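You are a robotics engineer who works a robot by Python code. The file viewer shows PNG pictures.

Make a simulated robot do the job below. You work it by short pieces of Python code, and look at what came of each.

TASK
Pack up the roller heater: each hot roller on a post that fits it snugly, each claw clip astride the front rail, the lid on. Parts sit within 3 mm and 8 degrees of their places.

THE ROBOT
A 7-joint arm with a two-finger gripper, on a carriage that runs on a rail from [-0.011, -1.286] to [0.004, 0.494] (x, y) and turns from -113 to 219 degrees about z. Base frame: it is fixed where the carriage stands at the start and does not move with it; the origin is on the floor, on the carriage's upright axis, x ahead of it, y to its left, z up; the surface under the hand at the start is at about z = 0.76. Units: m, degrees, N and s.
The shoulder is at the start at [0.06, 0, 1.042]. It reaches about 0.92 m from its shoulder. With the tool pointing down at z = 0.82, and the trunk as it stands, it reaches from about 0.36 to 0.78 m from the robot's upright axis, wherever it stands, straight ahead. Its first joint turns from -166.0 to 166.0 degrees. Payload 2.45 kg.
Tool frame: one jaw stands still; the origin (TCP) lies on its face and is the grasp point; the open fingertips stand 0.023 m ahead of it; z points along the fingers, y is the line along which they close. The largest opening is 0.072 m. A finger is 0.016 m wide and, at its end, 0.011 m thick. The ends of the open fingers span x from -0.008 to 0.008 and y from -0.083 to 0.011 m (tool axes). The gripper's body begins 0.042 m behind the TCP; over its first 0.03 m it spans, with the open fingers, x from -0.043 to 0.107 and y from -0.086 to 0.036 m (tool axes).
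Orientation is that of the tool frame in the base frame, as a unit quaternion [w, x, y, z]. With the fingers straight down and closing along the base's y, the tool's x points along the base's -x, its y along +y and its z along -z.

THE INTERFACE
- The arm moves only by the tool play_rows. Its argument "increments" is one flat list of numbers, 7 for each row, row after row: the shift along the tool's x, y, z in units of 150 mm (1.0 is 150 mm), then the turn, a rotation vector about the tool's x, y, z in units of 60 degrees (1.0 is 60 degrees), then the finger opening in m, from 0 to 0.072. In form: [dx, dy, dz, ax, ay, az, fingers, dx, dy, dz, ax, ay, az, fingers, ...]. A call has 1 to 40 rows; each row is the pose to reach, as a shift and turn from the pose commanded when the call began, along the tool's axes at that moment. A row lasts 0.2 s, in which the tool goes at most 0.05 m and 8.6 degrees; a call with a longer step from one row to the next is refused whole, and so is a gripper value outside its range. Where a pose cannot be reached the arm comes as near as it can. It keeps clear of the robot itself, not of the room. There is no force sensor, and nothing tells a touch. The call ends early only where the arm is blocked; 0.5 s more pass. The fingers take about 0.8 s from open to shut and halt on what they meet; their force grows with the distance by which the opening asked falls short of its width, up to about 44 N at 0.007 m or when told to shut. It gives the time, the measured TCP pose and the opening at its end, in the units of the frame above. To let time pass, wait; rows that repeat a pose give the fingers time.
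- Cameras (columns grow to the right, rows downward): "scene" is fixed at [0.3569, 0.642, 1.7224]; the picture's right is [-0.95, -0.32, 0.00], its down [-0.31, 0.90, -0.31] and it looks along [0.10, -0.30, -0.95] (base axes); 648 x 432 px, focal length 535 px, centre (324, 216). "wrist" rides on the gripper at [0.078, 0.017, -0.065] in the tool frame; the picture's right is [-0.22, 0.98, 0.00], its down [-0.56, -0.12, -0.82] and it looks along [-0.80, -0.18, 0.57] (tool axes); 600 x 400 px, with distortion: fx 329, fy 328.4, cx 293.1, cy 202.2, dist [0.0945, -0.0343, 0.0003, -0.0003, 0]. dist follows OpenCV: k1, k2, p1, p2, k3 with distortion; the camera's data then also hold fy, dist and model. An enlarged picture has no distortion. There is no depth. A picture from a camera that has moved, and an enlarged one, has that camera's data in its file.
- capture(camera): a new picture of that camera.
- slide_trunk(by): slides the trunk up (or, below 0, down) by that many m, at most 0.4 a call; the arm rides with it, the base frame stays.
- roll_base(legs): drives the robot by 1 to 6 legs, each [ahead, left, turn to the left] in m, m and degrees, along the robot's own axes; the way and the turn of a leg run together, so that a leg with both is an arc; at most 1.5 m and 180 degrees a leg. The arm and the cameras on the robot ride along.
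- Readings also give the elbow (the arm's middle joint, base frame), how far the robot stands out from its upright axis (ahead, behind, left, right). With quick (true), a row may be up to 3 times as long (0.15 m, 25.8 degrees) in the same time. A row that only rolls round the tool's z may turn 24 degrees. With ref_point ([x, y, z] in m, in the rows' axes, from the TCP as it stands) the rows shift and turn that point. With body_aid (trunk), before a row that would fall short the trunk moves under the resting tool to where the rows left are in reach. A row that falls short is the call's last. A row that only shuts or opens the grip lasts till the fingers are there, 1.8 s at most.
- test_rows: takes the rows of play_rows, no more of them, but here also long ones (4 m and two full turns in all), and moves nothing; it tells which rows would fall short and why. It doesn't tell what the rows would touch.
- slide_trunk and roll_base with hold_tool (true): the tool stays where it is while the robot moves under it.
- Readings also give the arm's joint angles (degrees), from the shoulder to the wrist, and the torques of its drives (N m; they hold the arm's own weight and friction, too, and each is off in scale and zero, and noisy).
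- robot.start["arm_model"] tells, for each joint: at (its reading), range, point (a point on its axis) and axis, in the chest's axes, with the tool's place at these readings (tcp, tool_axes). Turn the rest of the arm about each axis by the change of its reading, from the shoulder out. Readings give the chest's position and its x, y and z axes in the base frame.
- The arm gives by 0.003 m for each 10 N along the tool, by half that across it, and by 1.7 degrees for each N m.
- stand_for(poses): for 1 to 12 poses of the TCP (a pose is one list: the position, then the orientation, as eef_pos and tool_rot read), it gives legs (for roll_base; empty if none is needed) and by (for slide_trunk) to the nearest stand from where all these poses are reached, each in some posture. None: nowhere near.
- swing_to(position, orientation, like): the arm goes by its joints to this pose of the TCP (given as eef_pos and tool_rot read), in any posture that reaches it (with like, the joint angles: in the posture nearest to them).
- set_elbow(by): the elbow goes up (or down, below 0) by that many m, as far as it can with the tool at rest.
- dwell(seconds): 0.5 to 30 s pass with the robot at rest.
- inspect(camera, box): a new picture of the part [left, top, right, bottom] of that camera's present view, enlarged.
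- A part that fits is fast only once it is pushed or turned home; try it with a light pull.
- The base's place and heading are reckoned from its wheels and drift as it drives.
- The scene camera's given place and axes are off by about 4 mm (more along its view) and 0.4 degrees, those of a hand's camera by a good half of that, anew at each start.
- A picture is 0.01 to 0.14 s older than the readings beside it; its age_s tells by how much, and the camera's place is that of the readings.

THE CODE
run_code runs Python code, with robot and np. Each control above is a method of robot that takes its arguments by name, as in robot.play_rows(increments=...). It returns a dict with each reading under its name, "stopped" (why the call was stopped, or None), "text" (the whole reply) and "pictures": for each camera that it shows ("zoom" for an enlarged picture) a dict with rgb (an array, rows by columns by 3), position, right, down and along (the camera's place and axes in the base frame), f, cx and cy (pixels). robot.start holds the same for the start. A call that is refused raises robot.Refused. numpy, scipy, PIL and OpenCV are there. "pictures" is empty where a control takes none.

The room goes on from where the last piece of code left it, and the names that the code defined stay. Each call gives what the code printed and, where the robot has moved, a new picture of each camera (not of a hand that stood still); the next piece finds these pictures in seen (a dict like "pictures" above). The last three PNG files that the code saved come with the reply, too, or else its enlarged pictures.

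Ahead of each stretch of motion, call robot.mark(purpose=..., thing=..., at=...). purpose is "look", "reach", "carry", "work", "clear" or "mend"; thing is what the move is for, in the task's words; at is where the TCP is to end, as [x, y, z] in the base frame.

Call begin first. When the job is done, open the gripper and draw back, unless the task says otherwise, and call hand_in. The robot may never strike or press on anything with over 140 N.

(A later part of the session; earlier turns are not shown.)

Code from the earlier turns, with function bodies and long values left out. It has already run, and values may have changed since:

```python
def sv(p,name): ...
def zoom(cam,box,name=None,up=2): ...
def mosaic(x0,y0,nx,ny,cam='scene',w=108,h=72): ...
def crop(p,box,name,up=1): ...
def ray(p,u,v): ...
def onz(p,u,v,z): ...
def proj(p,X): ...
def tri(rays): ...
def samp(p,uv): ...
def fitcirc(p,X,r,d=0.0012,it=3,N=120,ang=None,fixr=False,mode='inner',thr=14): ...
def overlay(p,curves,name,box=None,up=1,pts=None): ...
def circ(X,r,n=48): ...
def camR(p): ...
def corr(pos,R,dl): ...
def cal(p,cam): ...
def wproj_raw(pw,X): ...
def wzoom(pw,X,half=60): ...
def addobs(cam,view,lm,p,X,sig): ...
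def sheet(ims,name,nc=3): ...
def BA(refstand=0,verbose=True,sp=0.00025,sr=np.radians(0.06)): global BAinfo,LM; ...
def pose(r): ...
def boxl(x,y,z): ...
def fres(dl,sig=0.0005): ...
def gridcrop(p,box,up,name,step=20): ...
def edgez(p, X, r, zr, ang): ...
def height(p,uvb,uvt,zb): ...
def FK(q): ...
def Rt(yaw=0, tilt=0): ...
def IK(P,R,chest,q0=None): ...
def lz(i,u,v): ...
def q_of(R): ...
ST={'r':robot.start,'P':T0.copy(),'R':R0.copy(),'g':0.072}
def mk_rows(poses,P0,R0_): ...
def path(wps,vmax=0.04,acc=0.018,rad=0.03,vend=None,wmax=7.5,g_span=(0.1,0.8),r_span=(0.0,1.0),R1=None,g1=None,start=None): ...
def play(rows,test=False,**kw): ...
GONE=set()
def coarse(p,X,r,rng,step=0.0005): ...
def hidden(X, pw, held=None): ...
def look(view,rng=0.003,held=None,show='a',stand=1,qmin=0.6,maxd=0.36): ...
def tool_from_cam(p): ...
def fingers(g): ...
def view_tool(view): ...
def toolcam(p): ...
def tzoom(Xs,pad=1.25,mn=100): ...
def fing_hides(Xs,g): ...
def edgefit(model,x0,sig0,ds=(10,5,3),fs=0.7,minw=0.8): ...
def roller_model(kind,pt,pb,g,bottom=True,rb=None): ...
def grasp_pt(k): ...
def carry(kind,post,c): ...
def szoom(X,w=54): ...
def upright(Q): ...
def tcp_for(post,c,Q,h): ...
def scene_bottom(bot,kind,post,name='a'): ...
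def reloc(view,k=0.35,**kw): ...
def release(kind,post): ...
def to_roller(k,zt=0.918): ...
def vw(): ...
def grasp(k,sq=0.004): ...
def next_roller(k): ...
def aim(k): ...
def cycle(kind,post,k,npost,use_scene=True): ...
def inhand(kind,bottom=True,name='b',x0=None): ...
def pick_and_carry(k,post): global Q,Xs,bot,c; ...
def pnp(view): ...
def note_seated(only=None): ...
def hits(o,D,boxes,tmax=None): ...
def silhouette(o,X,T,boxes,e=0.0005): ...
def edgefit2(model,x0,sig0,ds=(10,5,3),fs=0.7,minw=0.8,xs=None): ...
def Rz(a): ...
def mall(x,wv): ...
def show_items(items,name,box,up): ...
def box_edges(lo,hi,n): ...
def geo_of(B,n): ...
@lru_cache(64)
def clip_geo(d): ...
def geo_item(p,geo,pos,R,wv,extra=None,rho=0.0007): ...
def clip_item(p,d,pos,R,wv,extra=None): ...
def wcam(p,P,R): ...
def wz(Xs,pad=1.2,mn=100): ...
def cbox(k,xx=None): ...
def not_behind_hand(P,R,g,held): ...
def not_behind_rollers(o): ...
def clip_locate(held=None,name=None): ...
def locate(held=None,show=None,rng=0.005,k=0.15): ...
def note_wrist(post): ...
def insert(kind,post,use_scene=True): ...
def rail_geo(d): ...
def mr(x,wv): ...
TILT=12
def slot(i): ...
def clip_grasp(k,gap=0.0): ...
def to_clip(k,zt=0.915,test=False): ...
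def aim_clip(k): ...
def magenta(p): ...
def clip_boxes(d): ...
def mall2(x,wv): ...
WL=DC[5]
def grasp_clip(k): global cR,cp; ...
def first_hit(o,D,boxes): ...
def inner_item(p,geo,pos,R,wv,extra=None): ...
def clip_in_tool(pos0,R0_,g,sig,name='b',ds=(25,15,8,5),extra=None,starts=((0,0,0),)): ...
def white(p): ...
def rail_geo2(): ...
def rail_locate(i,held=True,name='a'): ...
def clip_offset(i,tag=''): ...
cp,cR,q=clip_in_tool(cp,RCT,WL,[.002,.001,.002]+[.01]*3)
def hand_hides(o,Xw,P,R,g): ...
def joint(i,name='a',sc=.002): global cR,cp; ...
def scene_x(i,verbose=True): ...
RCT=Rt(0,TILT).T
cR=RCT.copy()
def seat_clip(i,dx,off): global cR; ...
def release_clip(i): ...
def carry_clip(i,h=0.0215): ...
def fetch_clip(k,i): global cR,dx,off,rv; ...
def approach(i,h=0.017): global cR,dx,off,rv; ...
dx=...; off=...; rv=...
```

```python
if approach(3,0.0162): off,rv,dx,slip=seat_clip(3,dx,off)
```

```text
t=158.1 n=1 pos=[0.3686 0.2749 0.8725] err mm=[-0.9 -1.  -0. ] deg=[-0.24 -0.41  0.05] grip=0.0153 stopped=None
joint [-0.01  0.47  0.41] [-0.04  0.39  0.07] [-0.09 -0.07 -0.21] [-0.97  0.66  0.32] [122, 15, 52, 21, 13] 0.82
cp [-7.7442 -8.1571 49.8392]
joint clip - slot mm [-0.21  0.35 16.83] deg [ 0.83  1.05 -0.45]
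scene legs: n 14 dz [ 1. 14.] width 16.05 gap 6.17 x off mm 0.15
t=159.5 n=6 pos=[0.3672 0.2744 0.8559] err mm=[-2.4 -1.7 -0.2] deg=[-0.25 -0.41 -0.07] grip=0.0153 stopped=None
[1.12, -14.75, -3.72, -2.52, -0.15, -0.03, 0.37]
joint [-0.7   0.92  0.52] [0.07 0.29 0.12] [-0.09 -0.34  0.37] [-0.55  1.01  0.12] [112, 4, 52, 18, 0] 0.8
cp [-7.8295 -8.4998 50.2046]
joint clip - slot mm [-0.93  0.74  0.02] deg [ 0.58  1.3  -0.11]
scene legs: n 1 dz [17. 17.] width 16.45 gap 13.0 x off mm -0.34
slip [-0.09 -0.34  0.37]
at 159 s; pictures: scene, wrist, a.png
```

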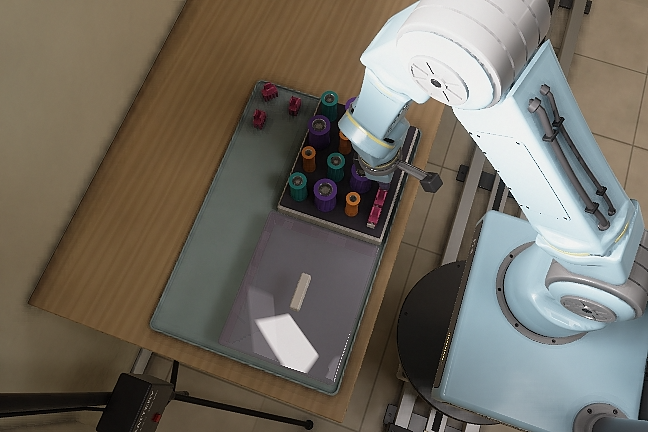

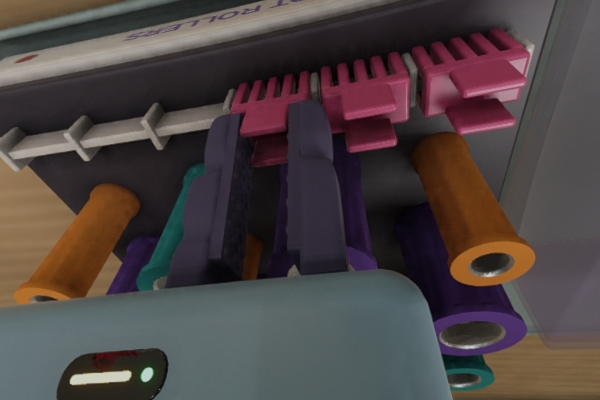

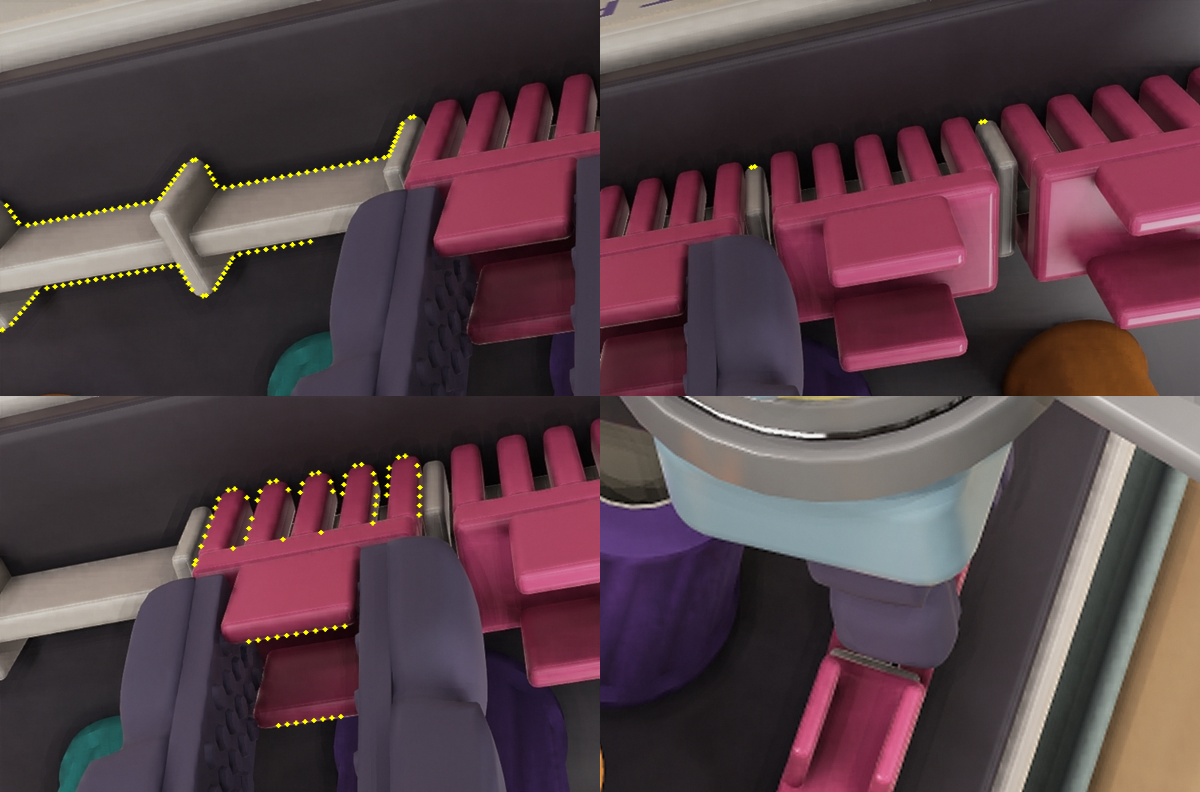

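```python
def grasp_clip(k):
    global cp,cR
    G1,R=clip_grasp(k,0.0013);G,_=clip_grasp(k,0.0003)
    rows=path([G1+[0,0,0.013],G1+[0,0,0.005],G],rad=0.004,vmax=0.008,acc=0.005,R1=R)
    rows+=[rows[-1],(G,R,WL-0.004)]
    GONE.add(k);r=play(rows)
    cp,cR,q=clip_in_tool(np.array([-.0067,-.0083,.0503]),Rt(0,TILT).T,WL,[.001,.0005,.001]+[.005]*3,ds=(15,10,6,5),starts=((0,0,0),(.0008,0,.0005),(-.0008,0,-.0005),(.0016,0,.001),(-.0016,0,-.001)))
    print('cp',cp*1e3);return r,q
release_clip(3)
fetch_clip('C3',2)
```

```text
t=160.2 n=1 pos=[0.3682 0.2762 0.855 ] err mm=[-0.7 -2.1 -1.6] deg=[-0.25 -0.41 -0.07] grip=0.0213 stopped=None
t=163.2 n=13 pos=[0.6433 0.2119 0.8347] err mm=[ 0.2 -3.3 -0.4] deg=[-0.14 -0.29 -0.3 ] grip=0.0224 stopped=None
clip in tool: shift [ 1.74  0.78 -1.68] turn [-0.27  0.13 -0.14] [77, 42] 0.79 sd [0.09 0.04 0.14]
visual - tracked [ 1.21 -0.44 -2.04] [-0.29 -0.13 -0.08]
t=165.0 n=6 pos=[0.6413 0.2117 0.8179] err mm=[-1.8 -2.5  3.8] deg=[-0.14 -0.29 -0.3 ] grip=0.0153 stopped=None
clip in tool: shift [-1.04  0.02  1.38] turn [-0.32  0.32 -0.06] [52, 21] 0.66 sd [0.15 0.07 0.23]
cp [-7.7367 -8.2772 51.6826]
t=168.4 n=15 pos=[0.3678 0.2415 0.8814] err mm=[-2.1 -0.7  1.9] deg=[-0.14 -0.29 -0.08] grip=0.0153 stopped=None
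rail [-1.12  0.72  1.49] [0.01 0.22 0.01] [125, 16] 0.79 sd [0.15 0.1  0.19]
joint [ 0.34  0.09 -0.1 ] [-0.08  0.45 -0.02] [-0.23 -0.07  0.46] [-0.52  0.53  0.36] [140, 35, 55, 19, 18] 0.82
cp [-7.9683 -8.3455 52.1475]
joint clip - slot mm [-1.07  0.67 22.43] deg [ 0.36  0.97 -0.49]
scene legs: n 17 dz [ 1. 17.] width 15.95 gap 5.95 x off mm -0.84
at 168 s; pictures: scene, wrist, b.png, a.png
```

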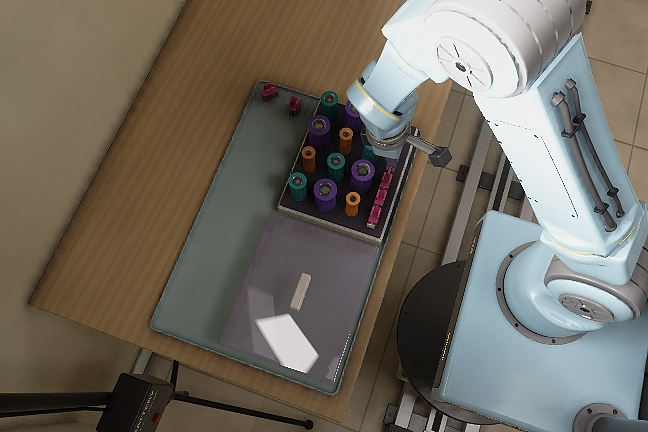

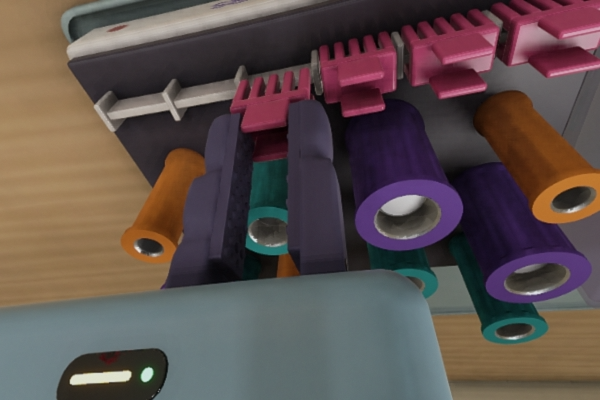

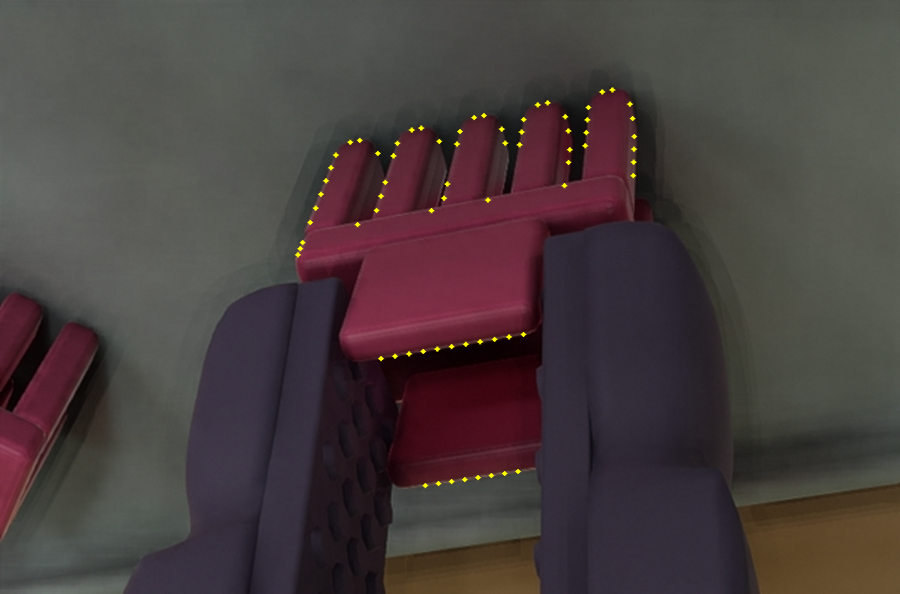

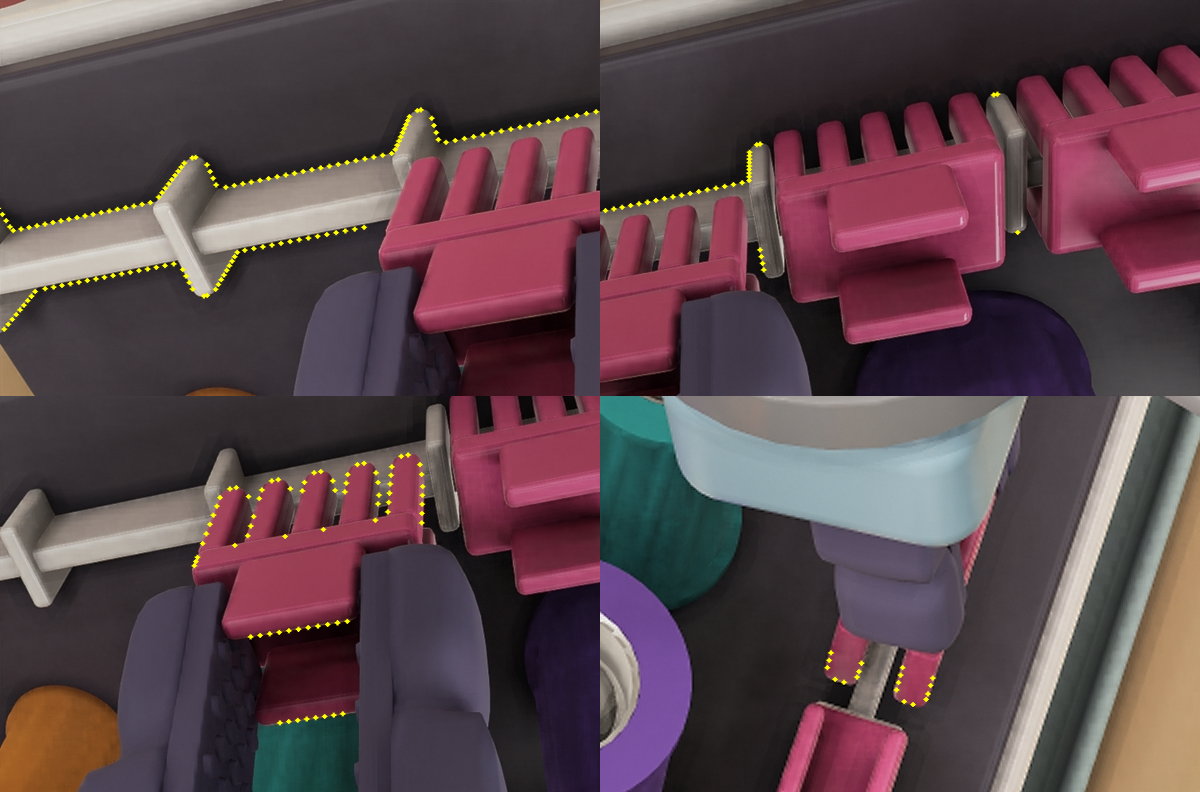

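```python
if approach(2): off,rv,dx,slip=seat_clip(2,dx,off)
```

```text
t=169.3 n=2 pos=[0.3681 0.2409 0.8764] err mm=[-1.7 -1.5  1. ] deg=[-0.14 -0.29 -0.08] grip=0.0153 stopped=None
joint [0.36 0.43 0.43] [-0.03  0.44 -0.01] [-0.01 -0.06  0.03] [-0.38  0.52  0.56] [121, 17, 55, 19, 18] 0.8
cp [-7.981  -8.4086 52.176 ]
joint clip - slot mm [-0.04  0.34 17.43] deg [ 0.22  0.95 -0.63]
scene legs: n 12 dz [ 2. 18.] width 16.0 gap 6.3 x off mm 0.26
t=170.7 n=6 pos=[0.3673 0.2398 0.8591] err mm=[-2.6 -2.6  0.7] deg=[-0.14 -0.18 -0.08] grip=0.0153 stopped=None
[1.0, -15.82, -3.58, -3.04, -0.26, 0.19, 0.38]
joint [-0.58 -0.97  0.69] [0.09 0.31 0.04] [ 0.04 -0.2   0.24] [-0.03  0.87  0.19] [116, 4, 55, 20, 0] 0.82
cp [-7.9388 -8.6114 52.4118]
joint clip - slot mm [-0.79 -0.99  0.35] deg [ 0.08  1.18 -0.15]
scene legs: n 7 dz [11. 17.] width 16.15 gap 6.3 x off mm -0.14
slip [ 0.04 -0.2   0.24]
at 171 s; pictures: scene, wrist, a.png
```

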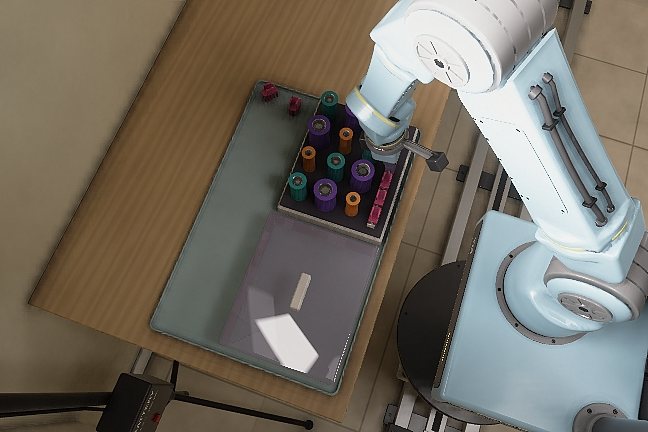

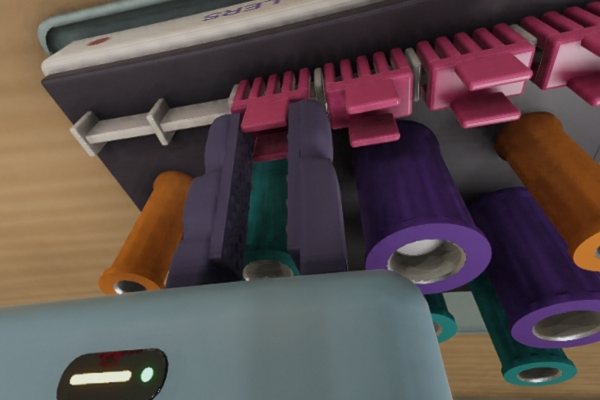

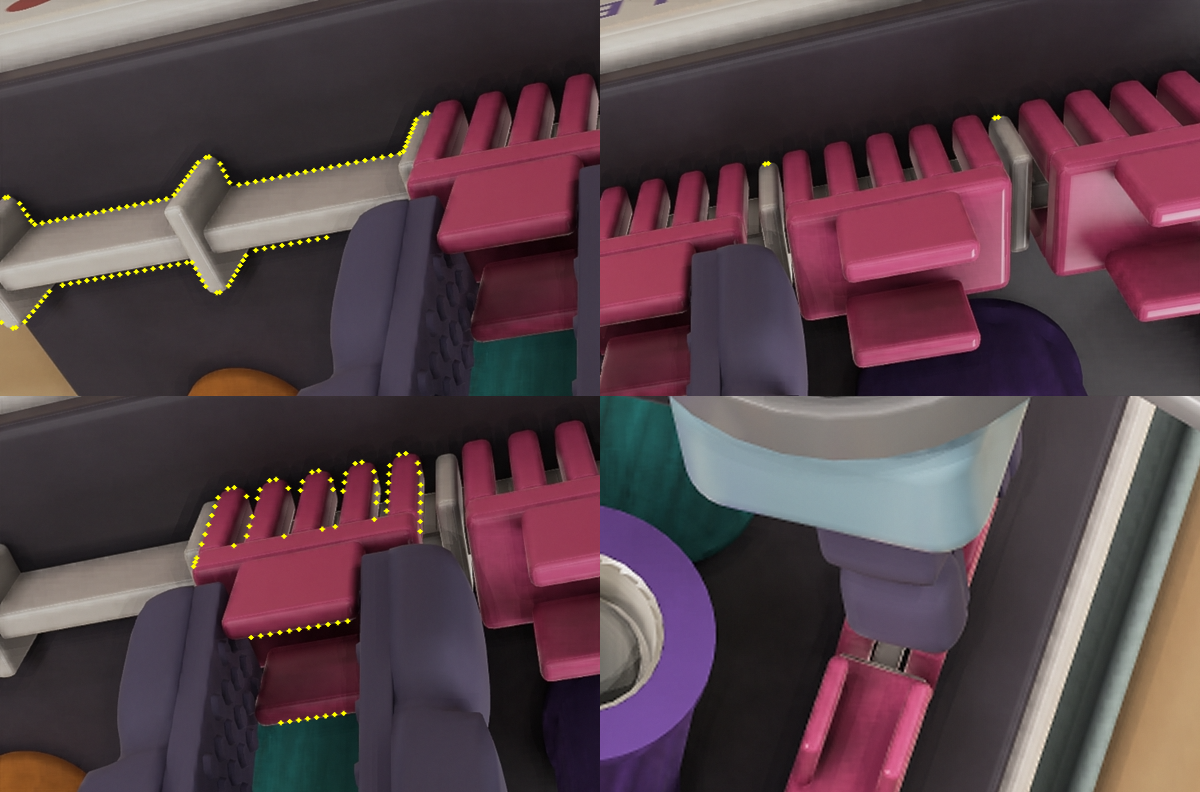

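```python
release_clip(2)
fetch_clip('C2',1)
```

```text
t=171.4 n=1 pos=[0.3685 0.2421 0.8591] err mm=[-0.8 -0.5  0. ] deg=[-0.14 -0.29 -0.08] grip=0.0212 stopped=None
t=174.0 n=11 pos=[0.5897 0.1624 0.835 ] err mm=[ 1.6 -3.  -0.1] deg=[-0.14 -0.29 -0.04] grip=0.0222 stopped=None
clip in tool: shift [ 3.63  0.44 -0.86] turn [-0.1  -0.13 -0.06] [79, 41] 0.83 sd [0.08 0.03 0.14]
visual - tracked [ 3.53 -0.32 -1.63] [-0.11  0.13 -0.04]
t=175.7 n=6 pos=[0.5836 0.1635 0.8159] err mm=[-4.5 -0.9  1.8] deg=[-0.15 -0.29 -0.15] grip=0.0154 stopped=None
clip in tool: shift [-3.26  0.48 -0.18] turn [-0.55  0.31 -0.1 ] [52, 17] 0.72 sd [0.16 0.06 0.25]
cp [-9.9593 -7.816  50.1195]
t=178.9 n=13 pos=[0.3628 0.2062 0.8795] err mm=[-4.5 -1.5  1.1] deg=[-0.15 -0.29 -0.19] grip=0.0154 stopped=None
rail [-0.4   0.97  0.33] [ 0.07  0.01 -0.12] [86, 28] 0.57 sd [0.15 0.12 0.17]
joint [-0.06  0.04 -0.03] [ 0.06 -0.05 -0.11] [-0.11 -0.05  0.35] [-0.74  0.5   0.02] [107, 31, 49, 16, 9] 0.73
cp [-10.073   -7.8637  50.4701]
joint clip - slot mm [-0.4   1.01 21.43] deg [ 0.78  0.45 -0.28]
scene legs: n 19 dz [ 1. 19.] width 15.9 gap 5.85 x off mm -2.61
at 179 s; pictures: scene, wrist, b.png, a.png
```

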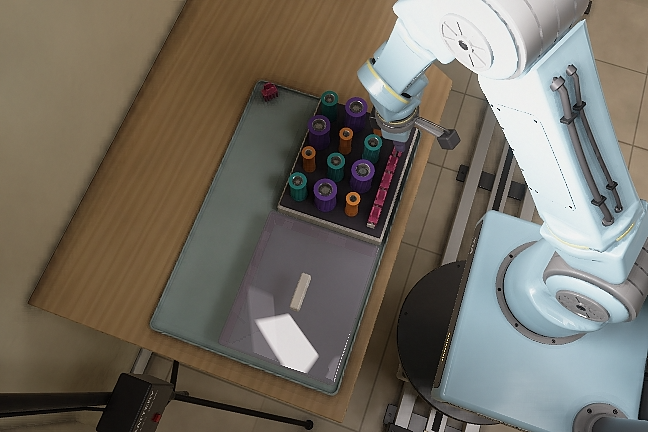

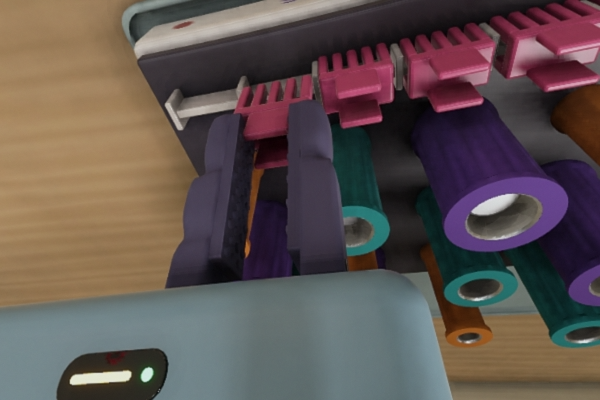

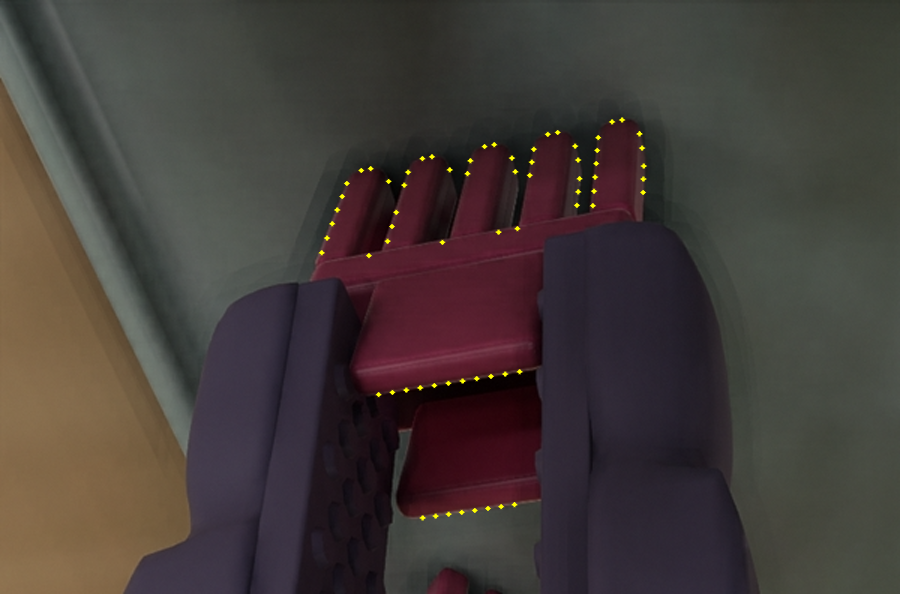

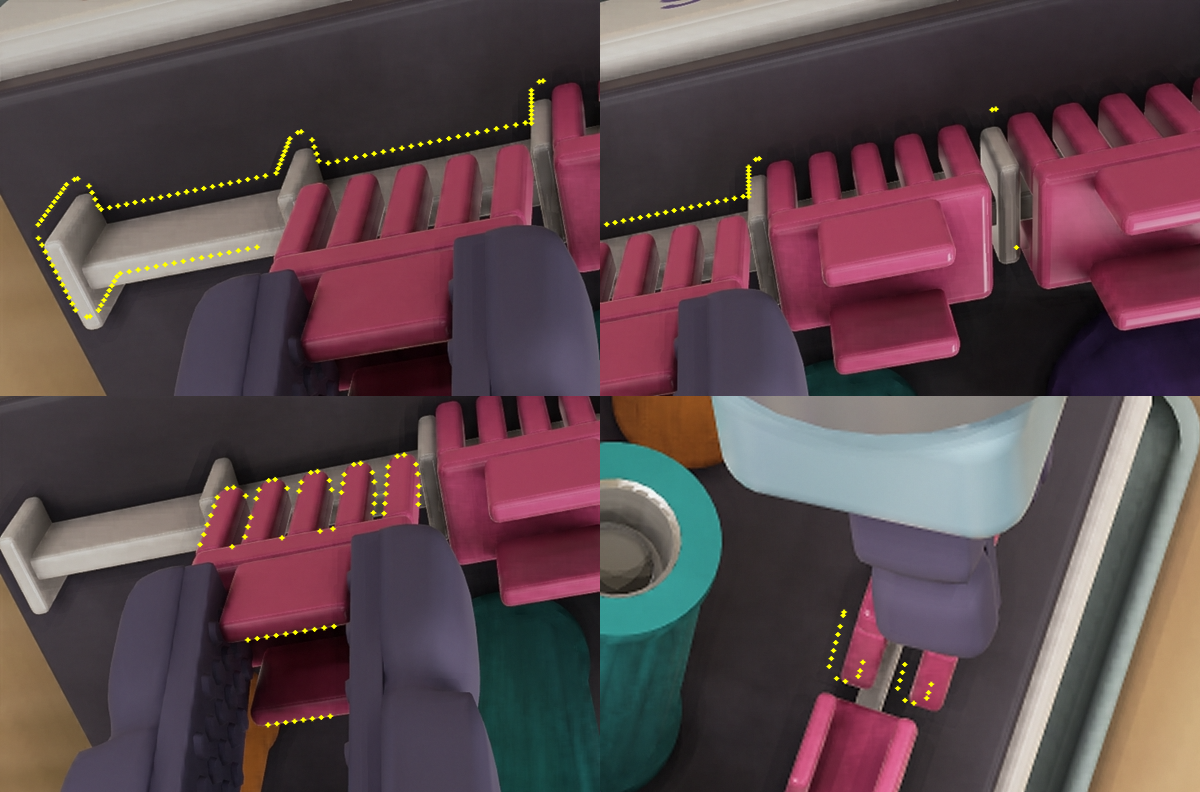

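```python
def refit(i):
    global off,rv,dx,cR
    ST['Rv']=ST['R'].copy();cR=RCT.copy()
    d=scene_x(i,False)
    if d is not None: ST['P'][0]+=d-0.0003-(ST['P']+ST['Rv']@cp-slot(i))[0]
    ST['P'],_,q=rail_locate(i,name=None)
    off,rv=joint(i,sc=.001);dx=scene_x(i)
refit(1)
```

```text
rail [-0.11  0.57  0.92] [ 0.01  0.04 -0.06] [75, 6] 0.94 sd [0.16 0.14 0.18]
joint [0.26 0.07 0.01] [-0.04  0.23 -0.1 ] [-0.29 -0.13  0.46] [-0.77  0.72  0.25] [85, 10, 52, 16, 23] 0.92
cp [-10.3585  -7.9916  50.9325]
joint clip - slot mm [-2.82  1.43 21.86] deg [ 0.67  0.95 -0.51]
scene legs: n 19 dz [ 1. 19.] width 15.9 gap 5.85 x off mm -2.62
at 179 s; pictures: a.png
```

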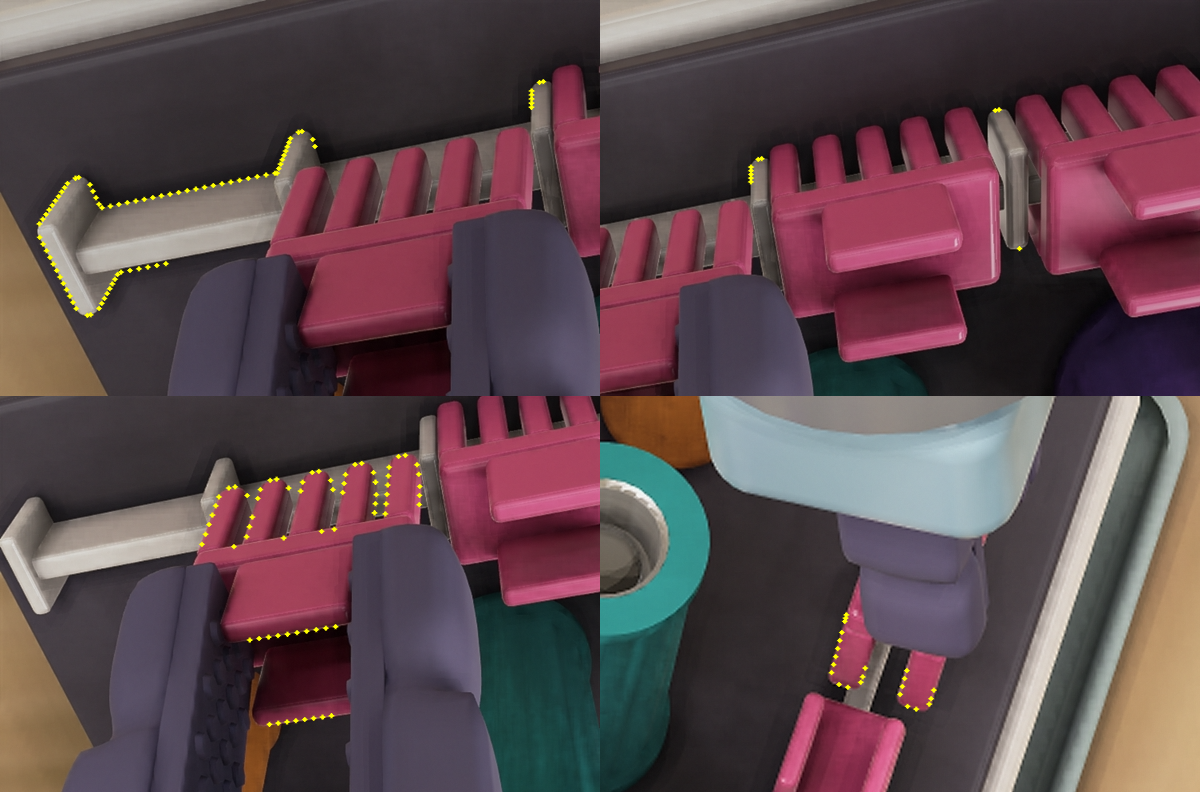

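```python
def approach(i,h=0.017):
    global off,rv,dx,cR
    P=ST['P']-[dx*0.9,off[1]*0.9,off[2]-h]
    play(path([P],vmax=0.006,acc=0.004))
    ST['P']=slot(i)+[0,0,h]-ST['R']@cp
    refit(i)
    if dx is None: dx=off[0]+0.0004
    return abs(dx)<0.0007 and abs(off[1])<0.0007
if approach(1): off,rv,dx,slip=seat_clip(1,dx,off)
```

```text
t=179.7 n=2 pos=[0.3641 0.2054 0.874 ] err mm=[-2.7 -2.7 -0.8] deg=[-0.15 -0.29 -0.19] grip=0.0154 stopped=None
rail [-0.06  0.02 -0.51] [ 0.02  0.04 -0.04] [81, 11] 0.93 sd [0.14 0.11 0.16]
joint [ 0.33 -0.02 -0.14] [-0.01  0.25 -0.1 ] [-0.07 -0.08  0.33] [-0.69  1.02  0.39] [87, 13, 53, 16, 24] 0.9
cp [-10.4289  -8.0674  51.2642]
joint clip - slot mm [-1.21 -0.09 16.01] deg [ 0.58  1.27 -0.63]
scene legs: n 19 dz [ 1. 20.] width 16.0 gap 6.15 x off mm -0.93
at 180 s; pictures: scene, wrist, a.png
```

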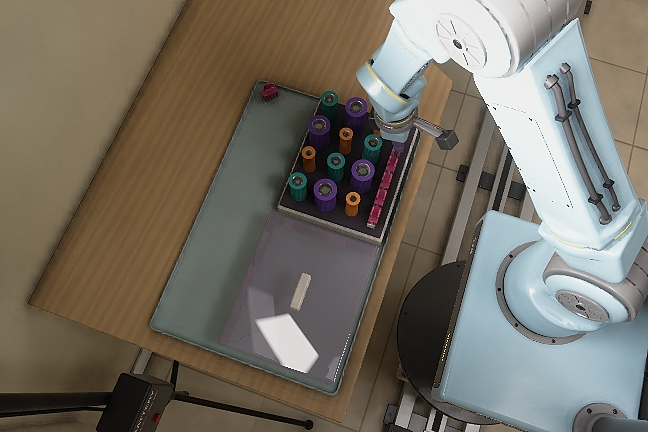

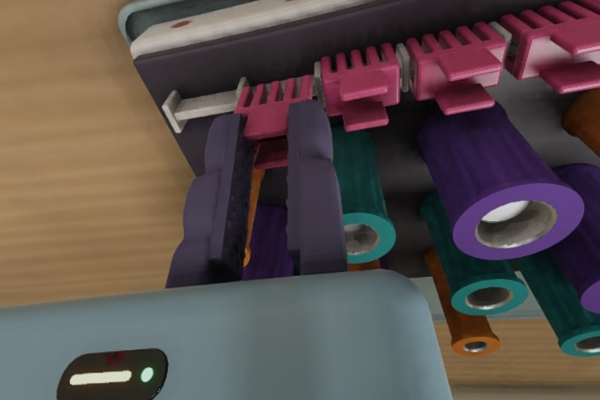

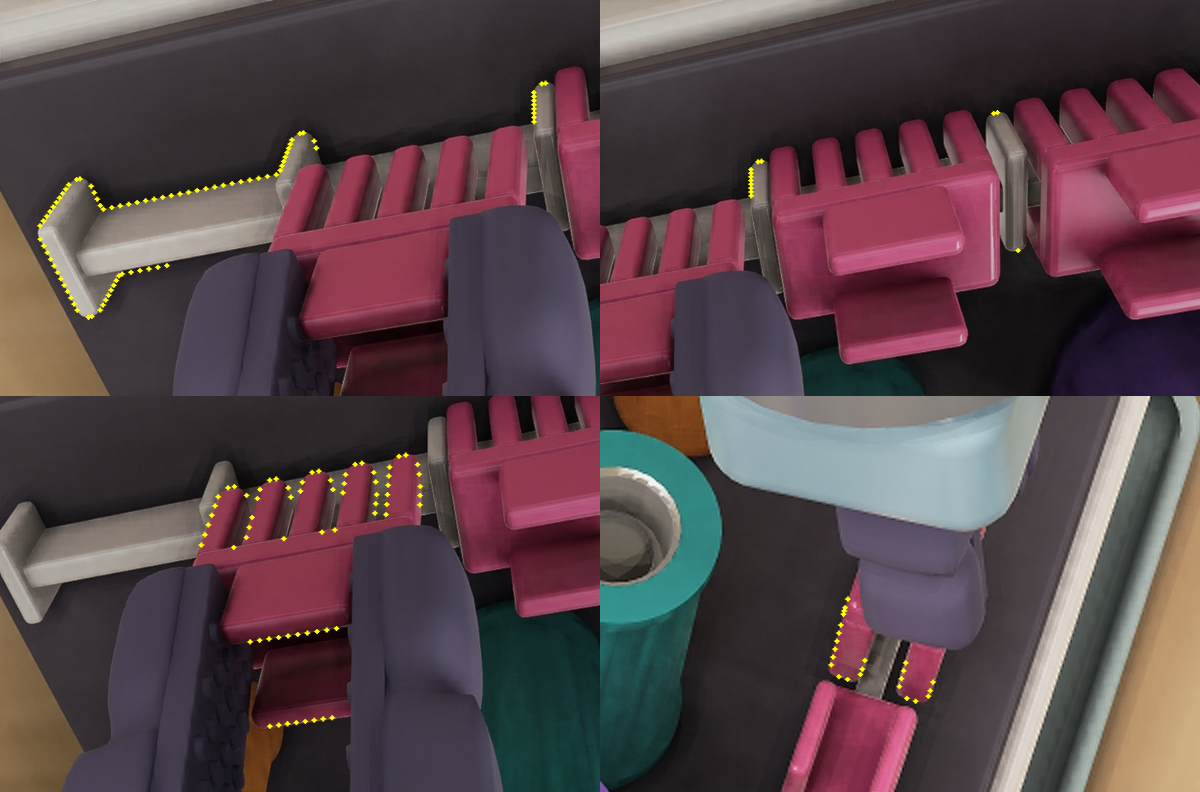

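```python
if approach(1,0.016): off,rv,dx,slip=seat_clip(1,dx,off)
```

```text
t=180.2 n=1 pos=[0.3655 0.2062 0.8743] err mm=[-1.4 -1.8  0.2] deg=[-0.15 -0.29 -0.19] grip=0.0154 stopped=None
rail [-0.04 -0.4   0.27] [-0.    0.04 -0.05] [87, 11] 0.94 sd [0.14 0.11 0.15]
joint [ 0.25 -0.01 -0.09] [-0.02  0.21 -0.09] [-0.12 -0.04 -0.07] [-0.64  0.78  0.31] [91, 15, 53, 16, 24] 0.9
cp [-10.5507  -8.1027  51.1892]
joint clip - slot mm [-0.33 -0.46 16.24] deg [ 0.54  0.98 -0.52]
scene legs: n 19 dz [ 1. 19.] width 16.0 gap 6.15 x off mm -0.18
t=181.5 n=5 pos=[0.3654 0.2067 0.859 ] err mm=[-1.5 -1.2  1. ] deg=[-0.26 -0.29 -0.18] grip=0.0154 stopped=None
[0.23, -16.52, -4.33, -3.26, -0.36, 0.02, 0.41]
joint [ 0.68 -0.37  0.2 ] [-0.03  0.12 -0.12] [-0.14 -0.32  0.44] [-0.24  1.15  0.34] [79, 6, 53, 16, 6] 0.87
cp [-10.6882  -8.4274  51.6313]
joint clip - slot mm [ 0.61 -0.8  -0.36] deg [ 0.14  1.26 -0.51]
scene legs: n 7 dz [13. 19.] width 16.15 gap 6.2 x off mm 0.82
slip [-0.14 -0.32  0.44]
at 182 s; pictures: scene, wrist, a.png
```

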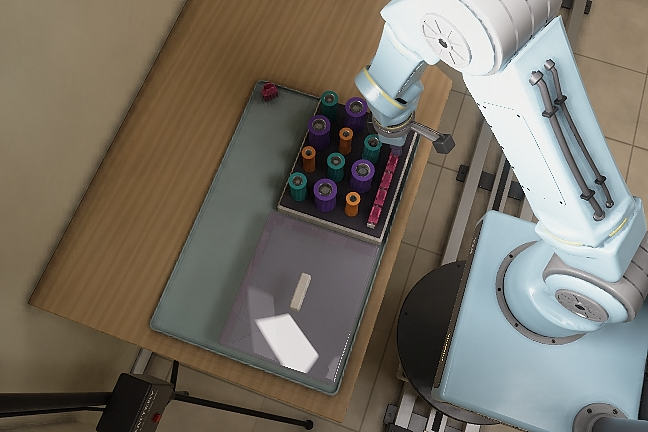

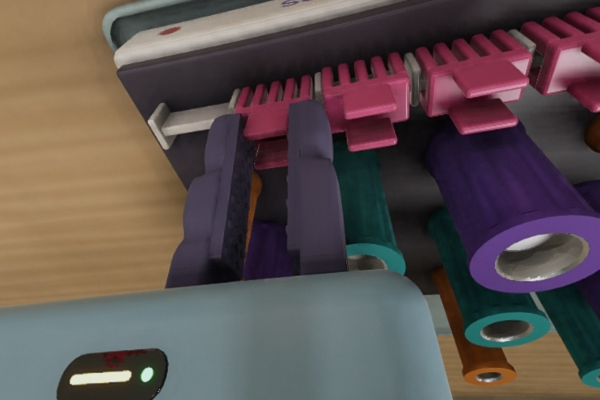

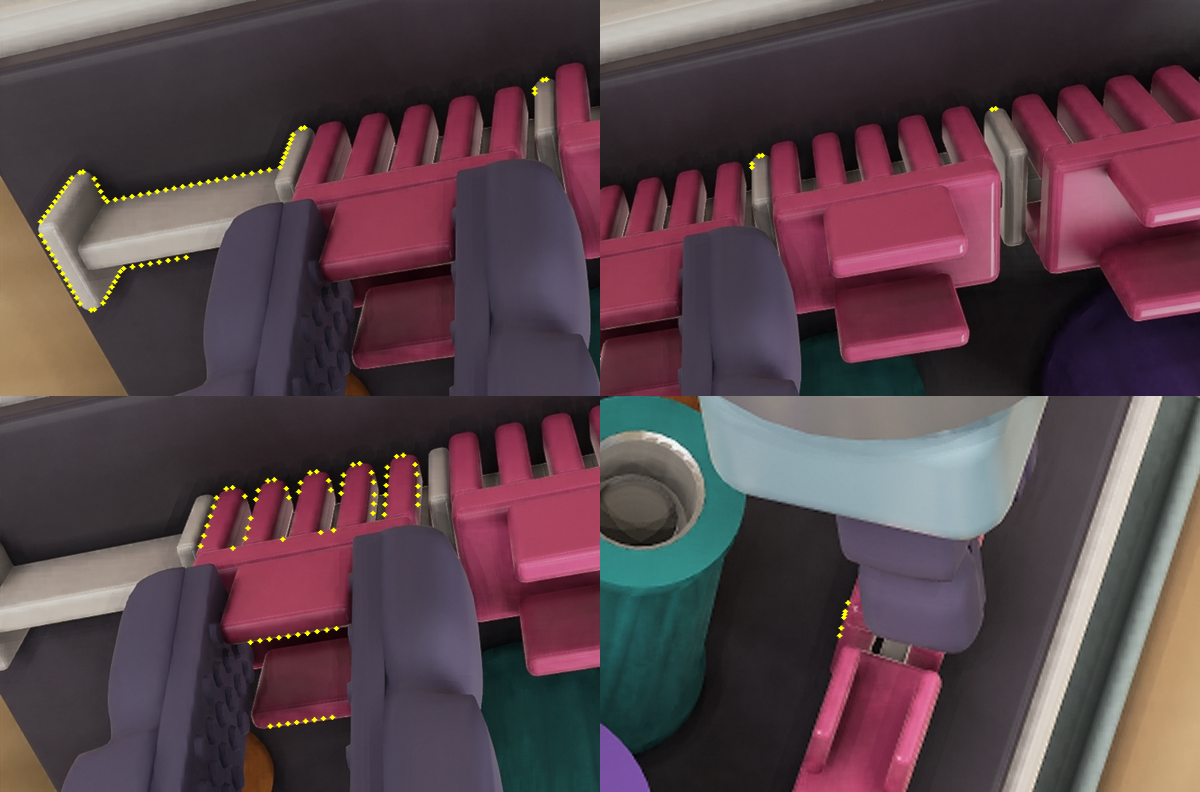

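```python
def to_clip(k,zt=0.915,test=False):
    G,R=clip_grasp(k,0.0013);P=ST['P'].copy();g0=ST['g']
    rows=path([[P[0],P[1],zt],[G[0],G[1],zt],G+[0,0,0.021]],rad=[0.018,0.03],R1=R,r_span=(0.15,0.82),vend=[(-0.006,0,0.004)])
    rows=[(p,R_,g0 if np.linalg.norm(p-P)<0.06 else 0.0225) for p,R_,g in rows]
    if test: return play(rows,test=True)
    robot.mark(purpose='reach',thing='claw clip',at=list(G))
    return play(rows)
release_clip(1)
t=to_clip('C1',test=True);print(t);assert 'every row' in t
to_clip('C1');aim_clip('C1')
```

```text
t=182.3 n=1 pos=[0.3664 0.2069 0.8577] err mm=[-1.2 -1.8 -0.5] deg=[-0.26 -0.29 -0.18] grip=0.0212 stopped=None
every row is in reach
t=185.5 n=14 pos=[0.6503 0.1466 0.8372] err mm=[-1.1 -1.6  2.1] deg=[-0.02  0.02 -0.01] grip=0.0222 stopped=None
clip in tool: shift [ 0.19 -0.51 -0.44] turn [-0.32 -0.08  0.24] [76, 42] 0.77 sd [0.09 0.04 0.15]
visual - tracked [ 0.69  0.51 -0.52] [-0.13  0.24  0.3 ]
at 186 s; pictures: scene, wrist, b.png
```

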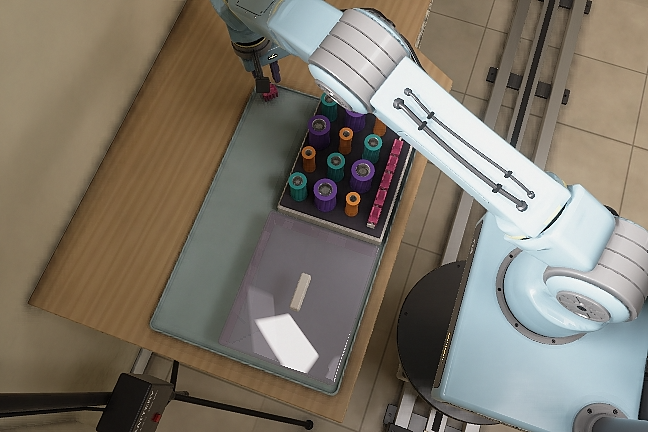

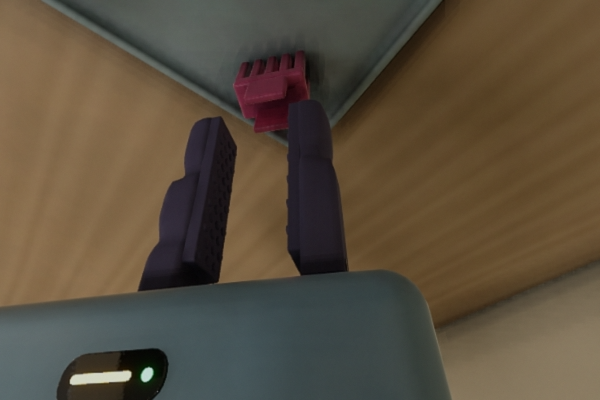

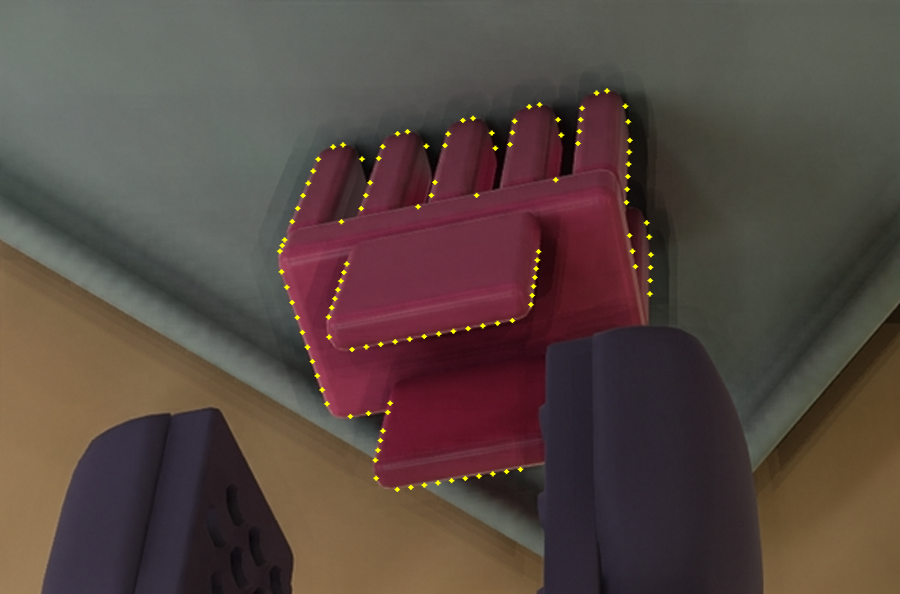

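```python
r,q=grasp_clip('C1');assert abs(r['gripper_width']-WL)<0.0025 and q>0.5
carry_clip(0);refit(0)
```

```text
t=187.4 n=6 pos=[0.6502 0.1453 0.8162] err mm=[-0.5 -2.2  2.1] deg=[-0.12  0.06 -0.  ] grip=0.0154 stopped=None
clip in tool: shift [-0.53 -0.84  1.58] turn [ 0.14  0.45 -0.22] [52, 21] 0.74 sd [0.11 0.06 0.17]
cp [-7.2312 -9.1381 51.8763]
t=190.9 n=15 pos=[0.3681 0.1734 0.8799] err mm=[-2.1 -1.6  0.3] deg=[-0.15 -0.41 -0.19] grip=0.0154 stopped=None
rail [0.15 0.32 0.19] [-0.01 -0.01 -0.04] [28, 16] 1.0 sd [0.17 0.12 0.34]
joint [ 0.19  0.04 -0.31] [-0.09  0.05 -0.14] [ 0.25  0.24 -0.29] [0.51 0.42 0.24] [35, 19, 55, 19, 18] 0.86
cp [-6.9834 -8.8974 51.5881]
joint clip - slot mm [-1.05  0.54 21.73] deg [-0.63  0.47 -0.27]
scene legs: n 16 dz [ 2. 17.] width 15.95 gap 5.87 x off mm -0.88
at 191 s; pictures: scene, wrist, b.png, a.png
```

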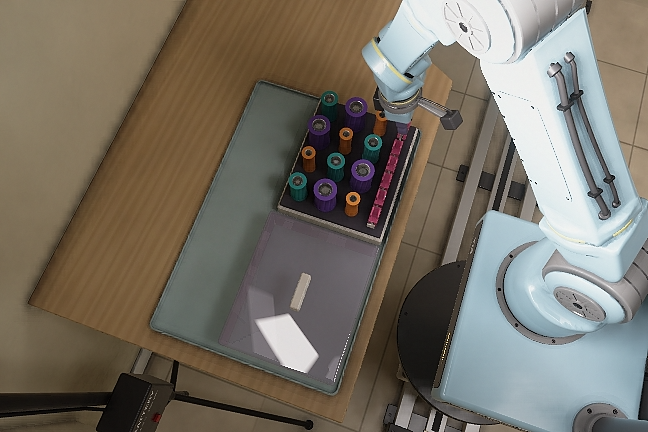

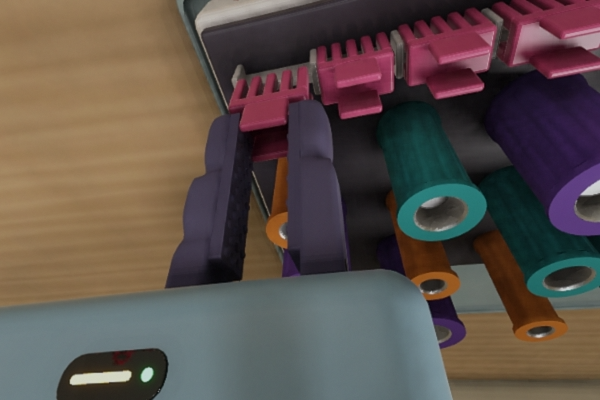

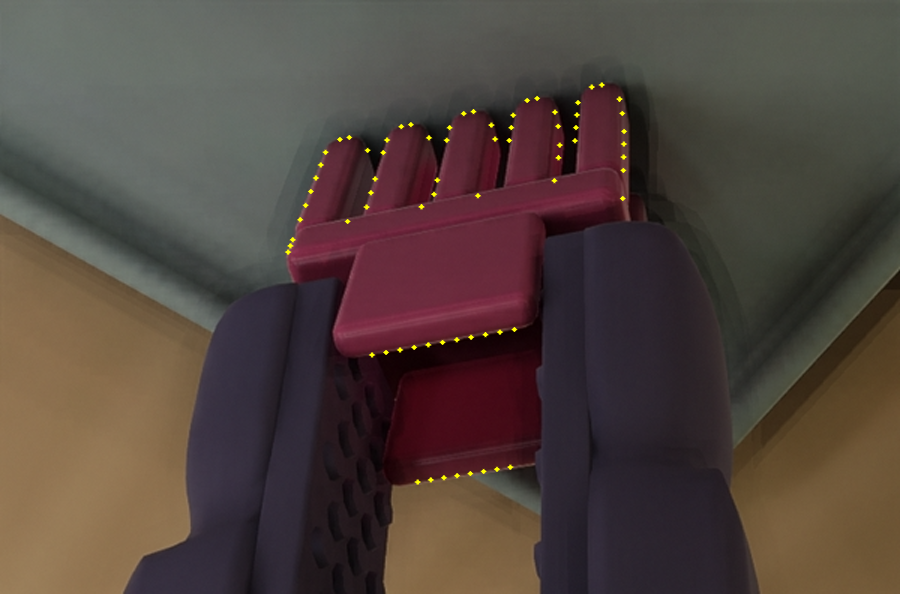

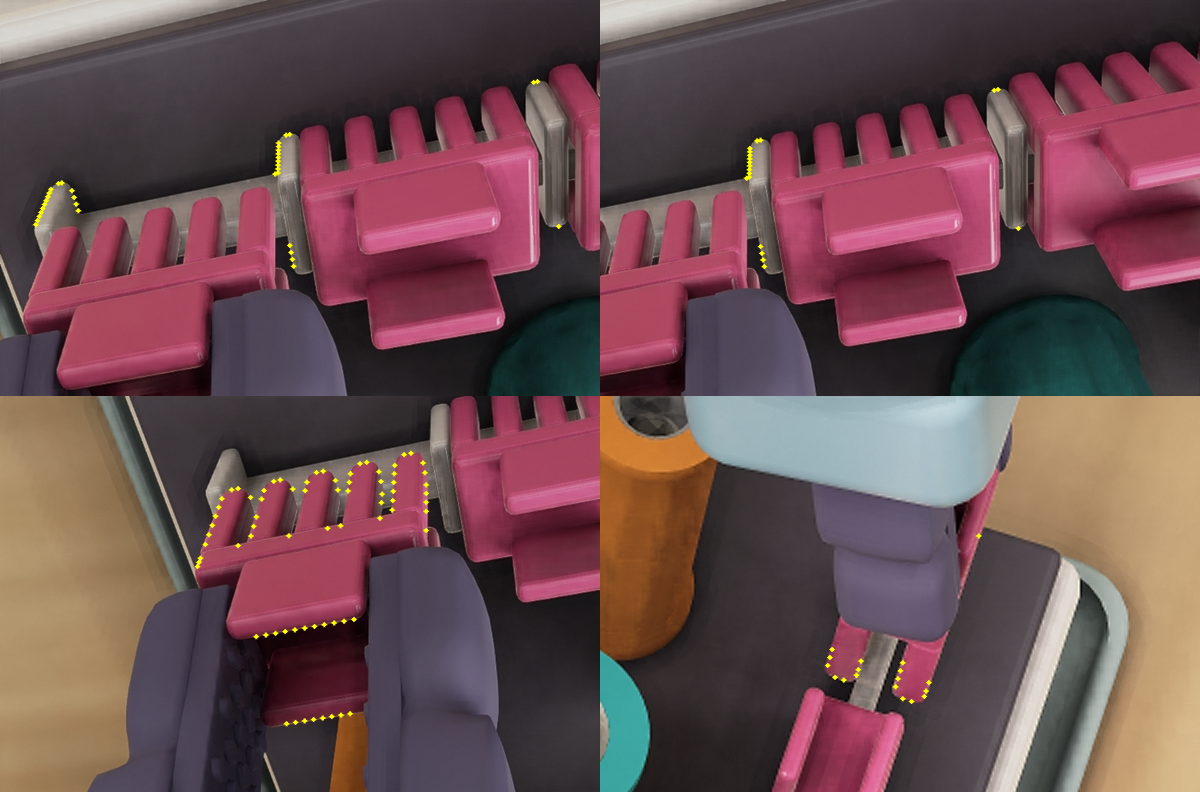

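```python
if approach(0): off,rv,dx,slip=seat_clip(0,dx,off)
```

```text
t=191.7 n=2 pos=[0.3693 0.1733 0.8761] err mm=[-0.9 -1.6  1.4] deg=[-0.15 -0.41 -0.19] grip=0.0154 stopped=None
rail [0.   0.21 0.04] [ 0.03 -0.   -0.07] [25, 11] 1.0 sd [0.16 0.13 0.34]
joint [ 0.15  0.07 -0.32] [-0.06  0.04 -0.15] [ 0.07 -0.03 -0.1 ] [0.6  0.38 0.5 ] [33, 17, 55, 19, 14] 0.88
cp [-6.9101 -8.9283 51.4916]
joint clip - slot mm [-0.34  0.2  16.85] deg [-0.75  0.42 -0.52]
scene legs: n 17 dz [ 1. 17.] width 16.05 gap 6.2 x off mm -0.11
t=193.2 n=6 pos=[0.3688 0.1726 0.8579] err mm=[-1.5 -2.3  0.4] deg=[-0.15 -0.41 -0.19] grip=0.0154 stopped=None
[0.79, -16.11, -3.78, -3.63, -0.2, -0.15, 0.31]
joint [-0.09 -0.54  0.74] [ 0.02 -0.   -0.14] [ 0.12 -0.23  0.08] [0.63 0.66 0.3 ] [17, 5, 55, 19, 1] 0.93
cp [-6.7876 -9.1628 51.5762]
joint clip - slot mm [-0.44 -0.66  0.57] deg [-0.66  0.66 -0.3 ]
scene legs: n 3 dz [14. 16.] width 16.1 gap 6.25 x off mm 0.01
slip [ 0.12 -0.23  0.08]
at 193 s; pictures: scene, wrist, a.png
```

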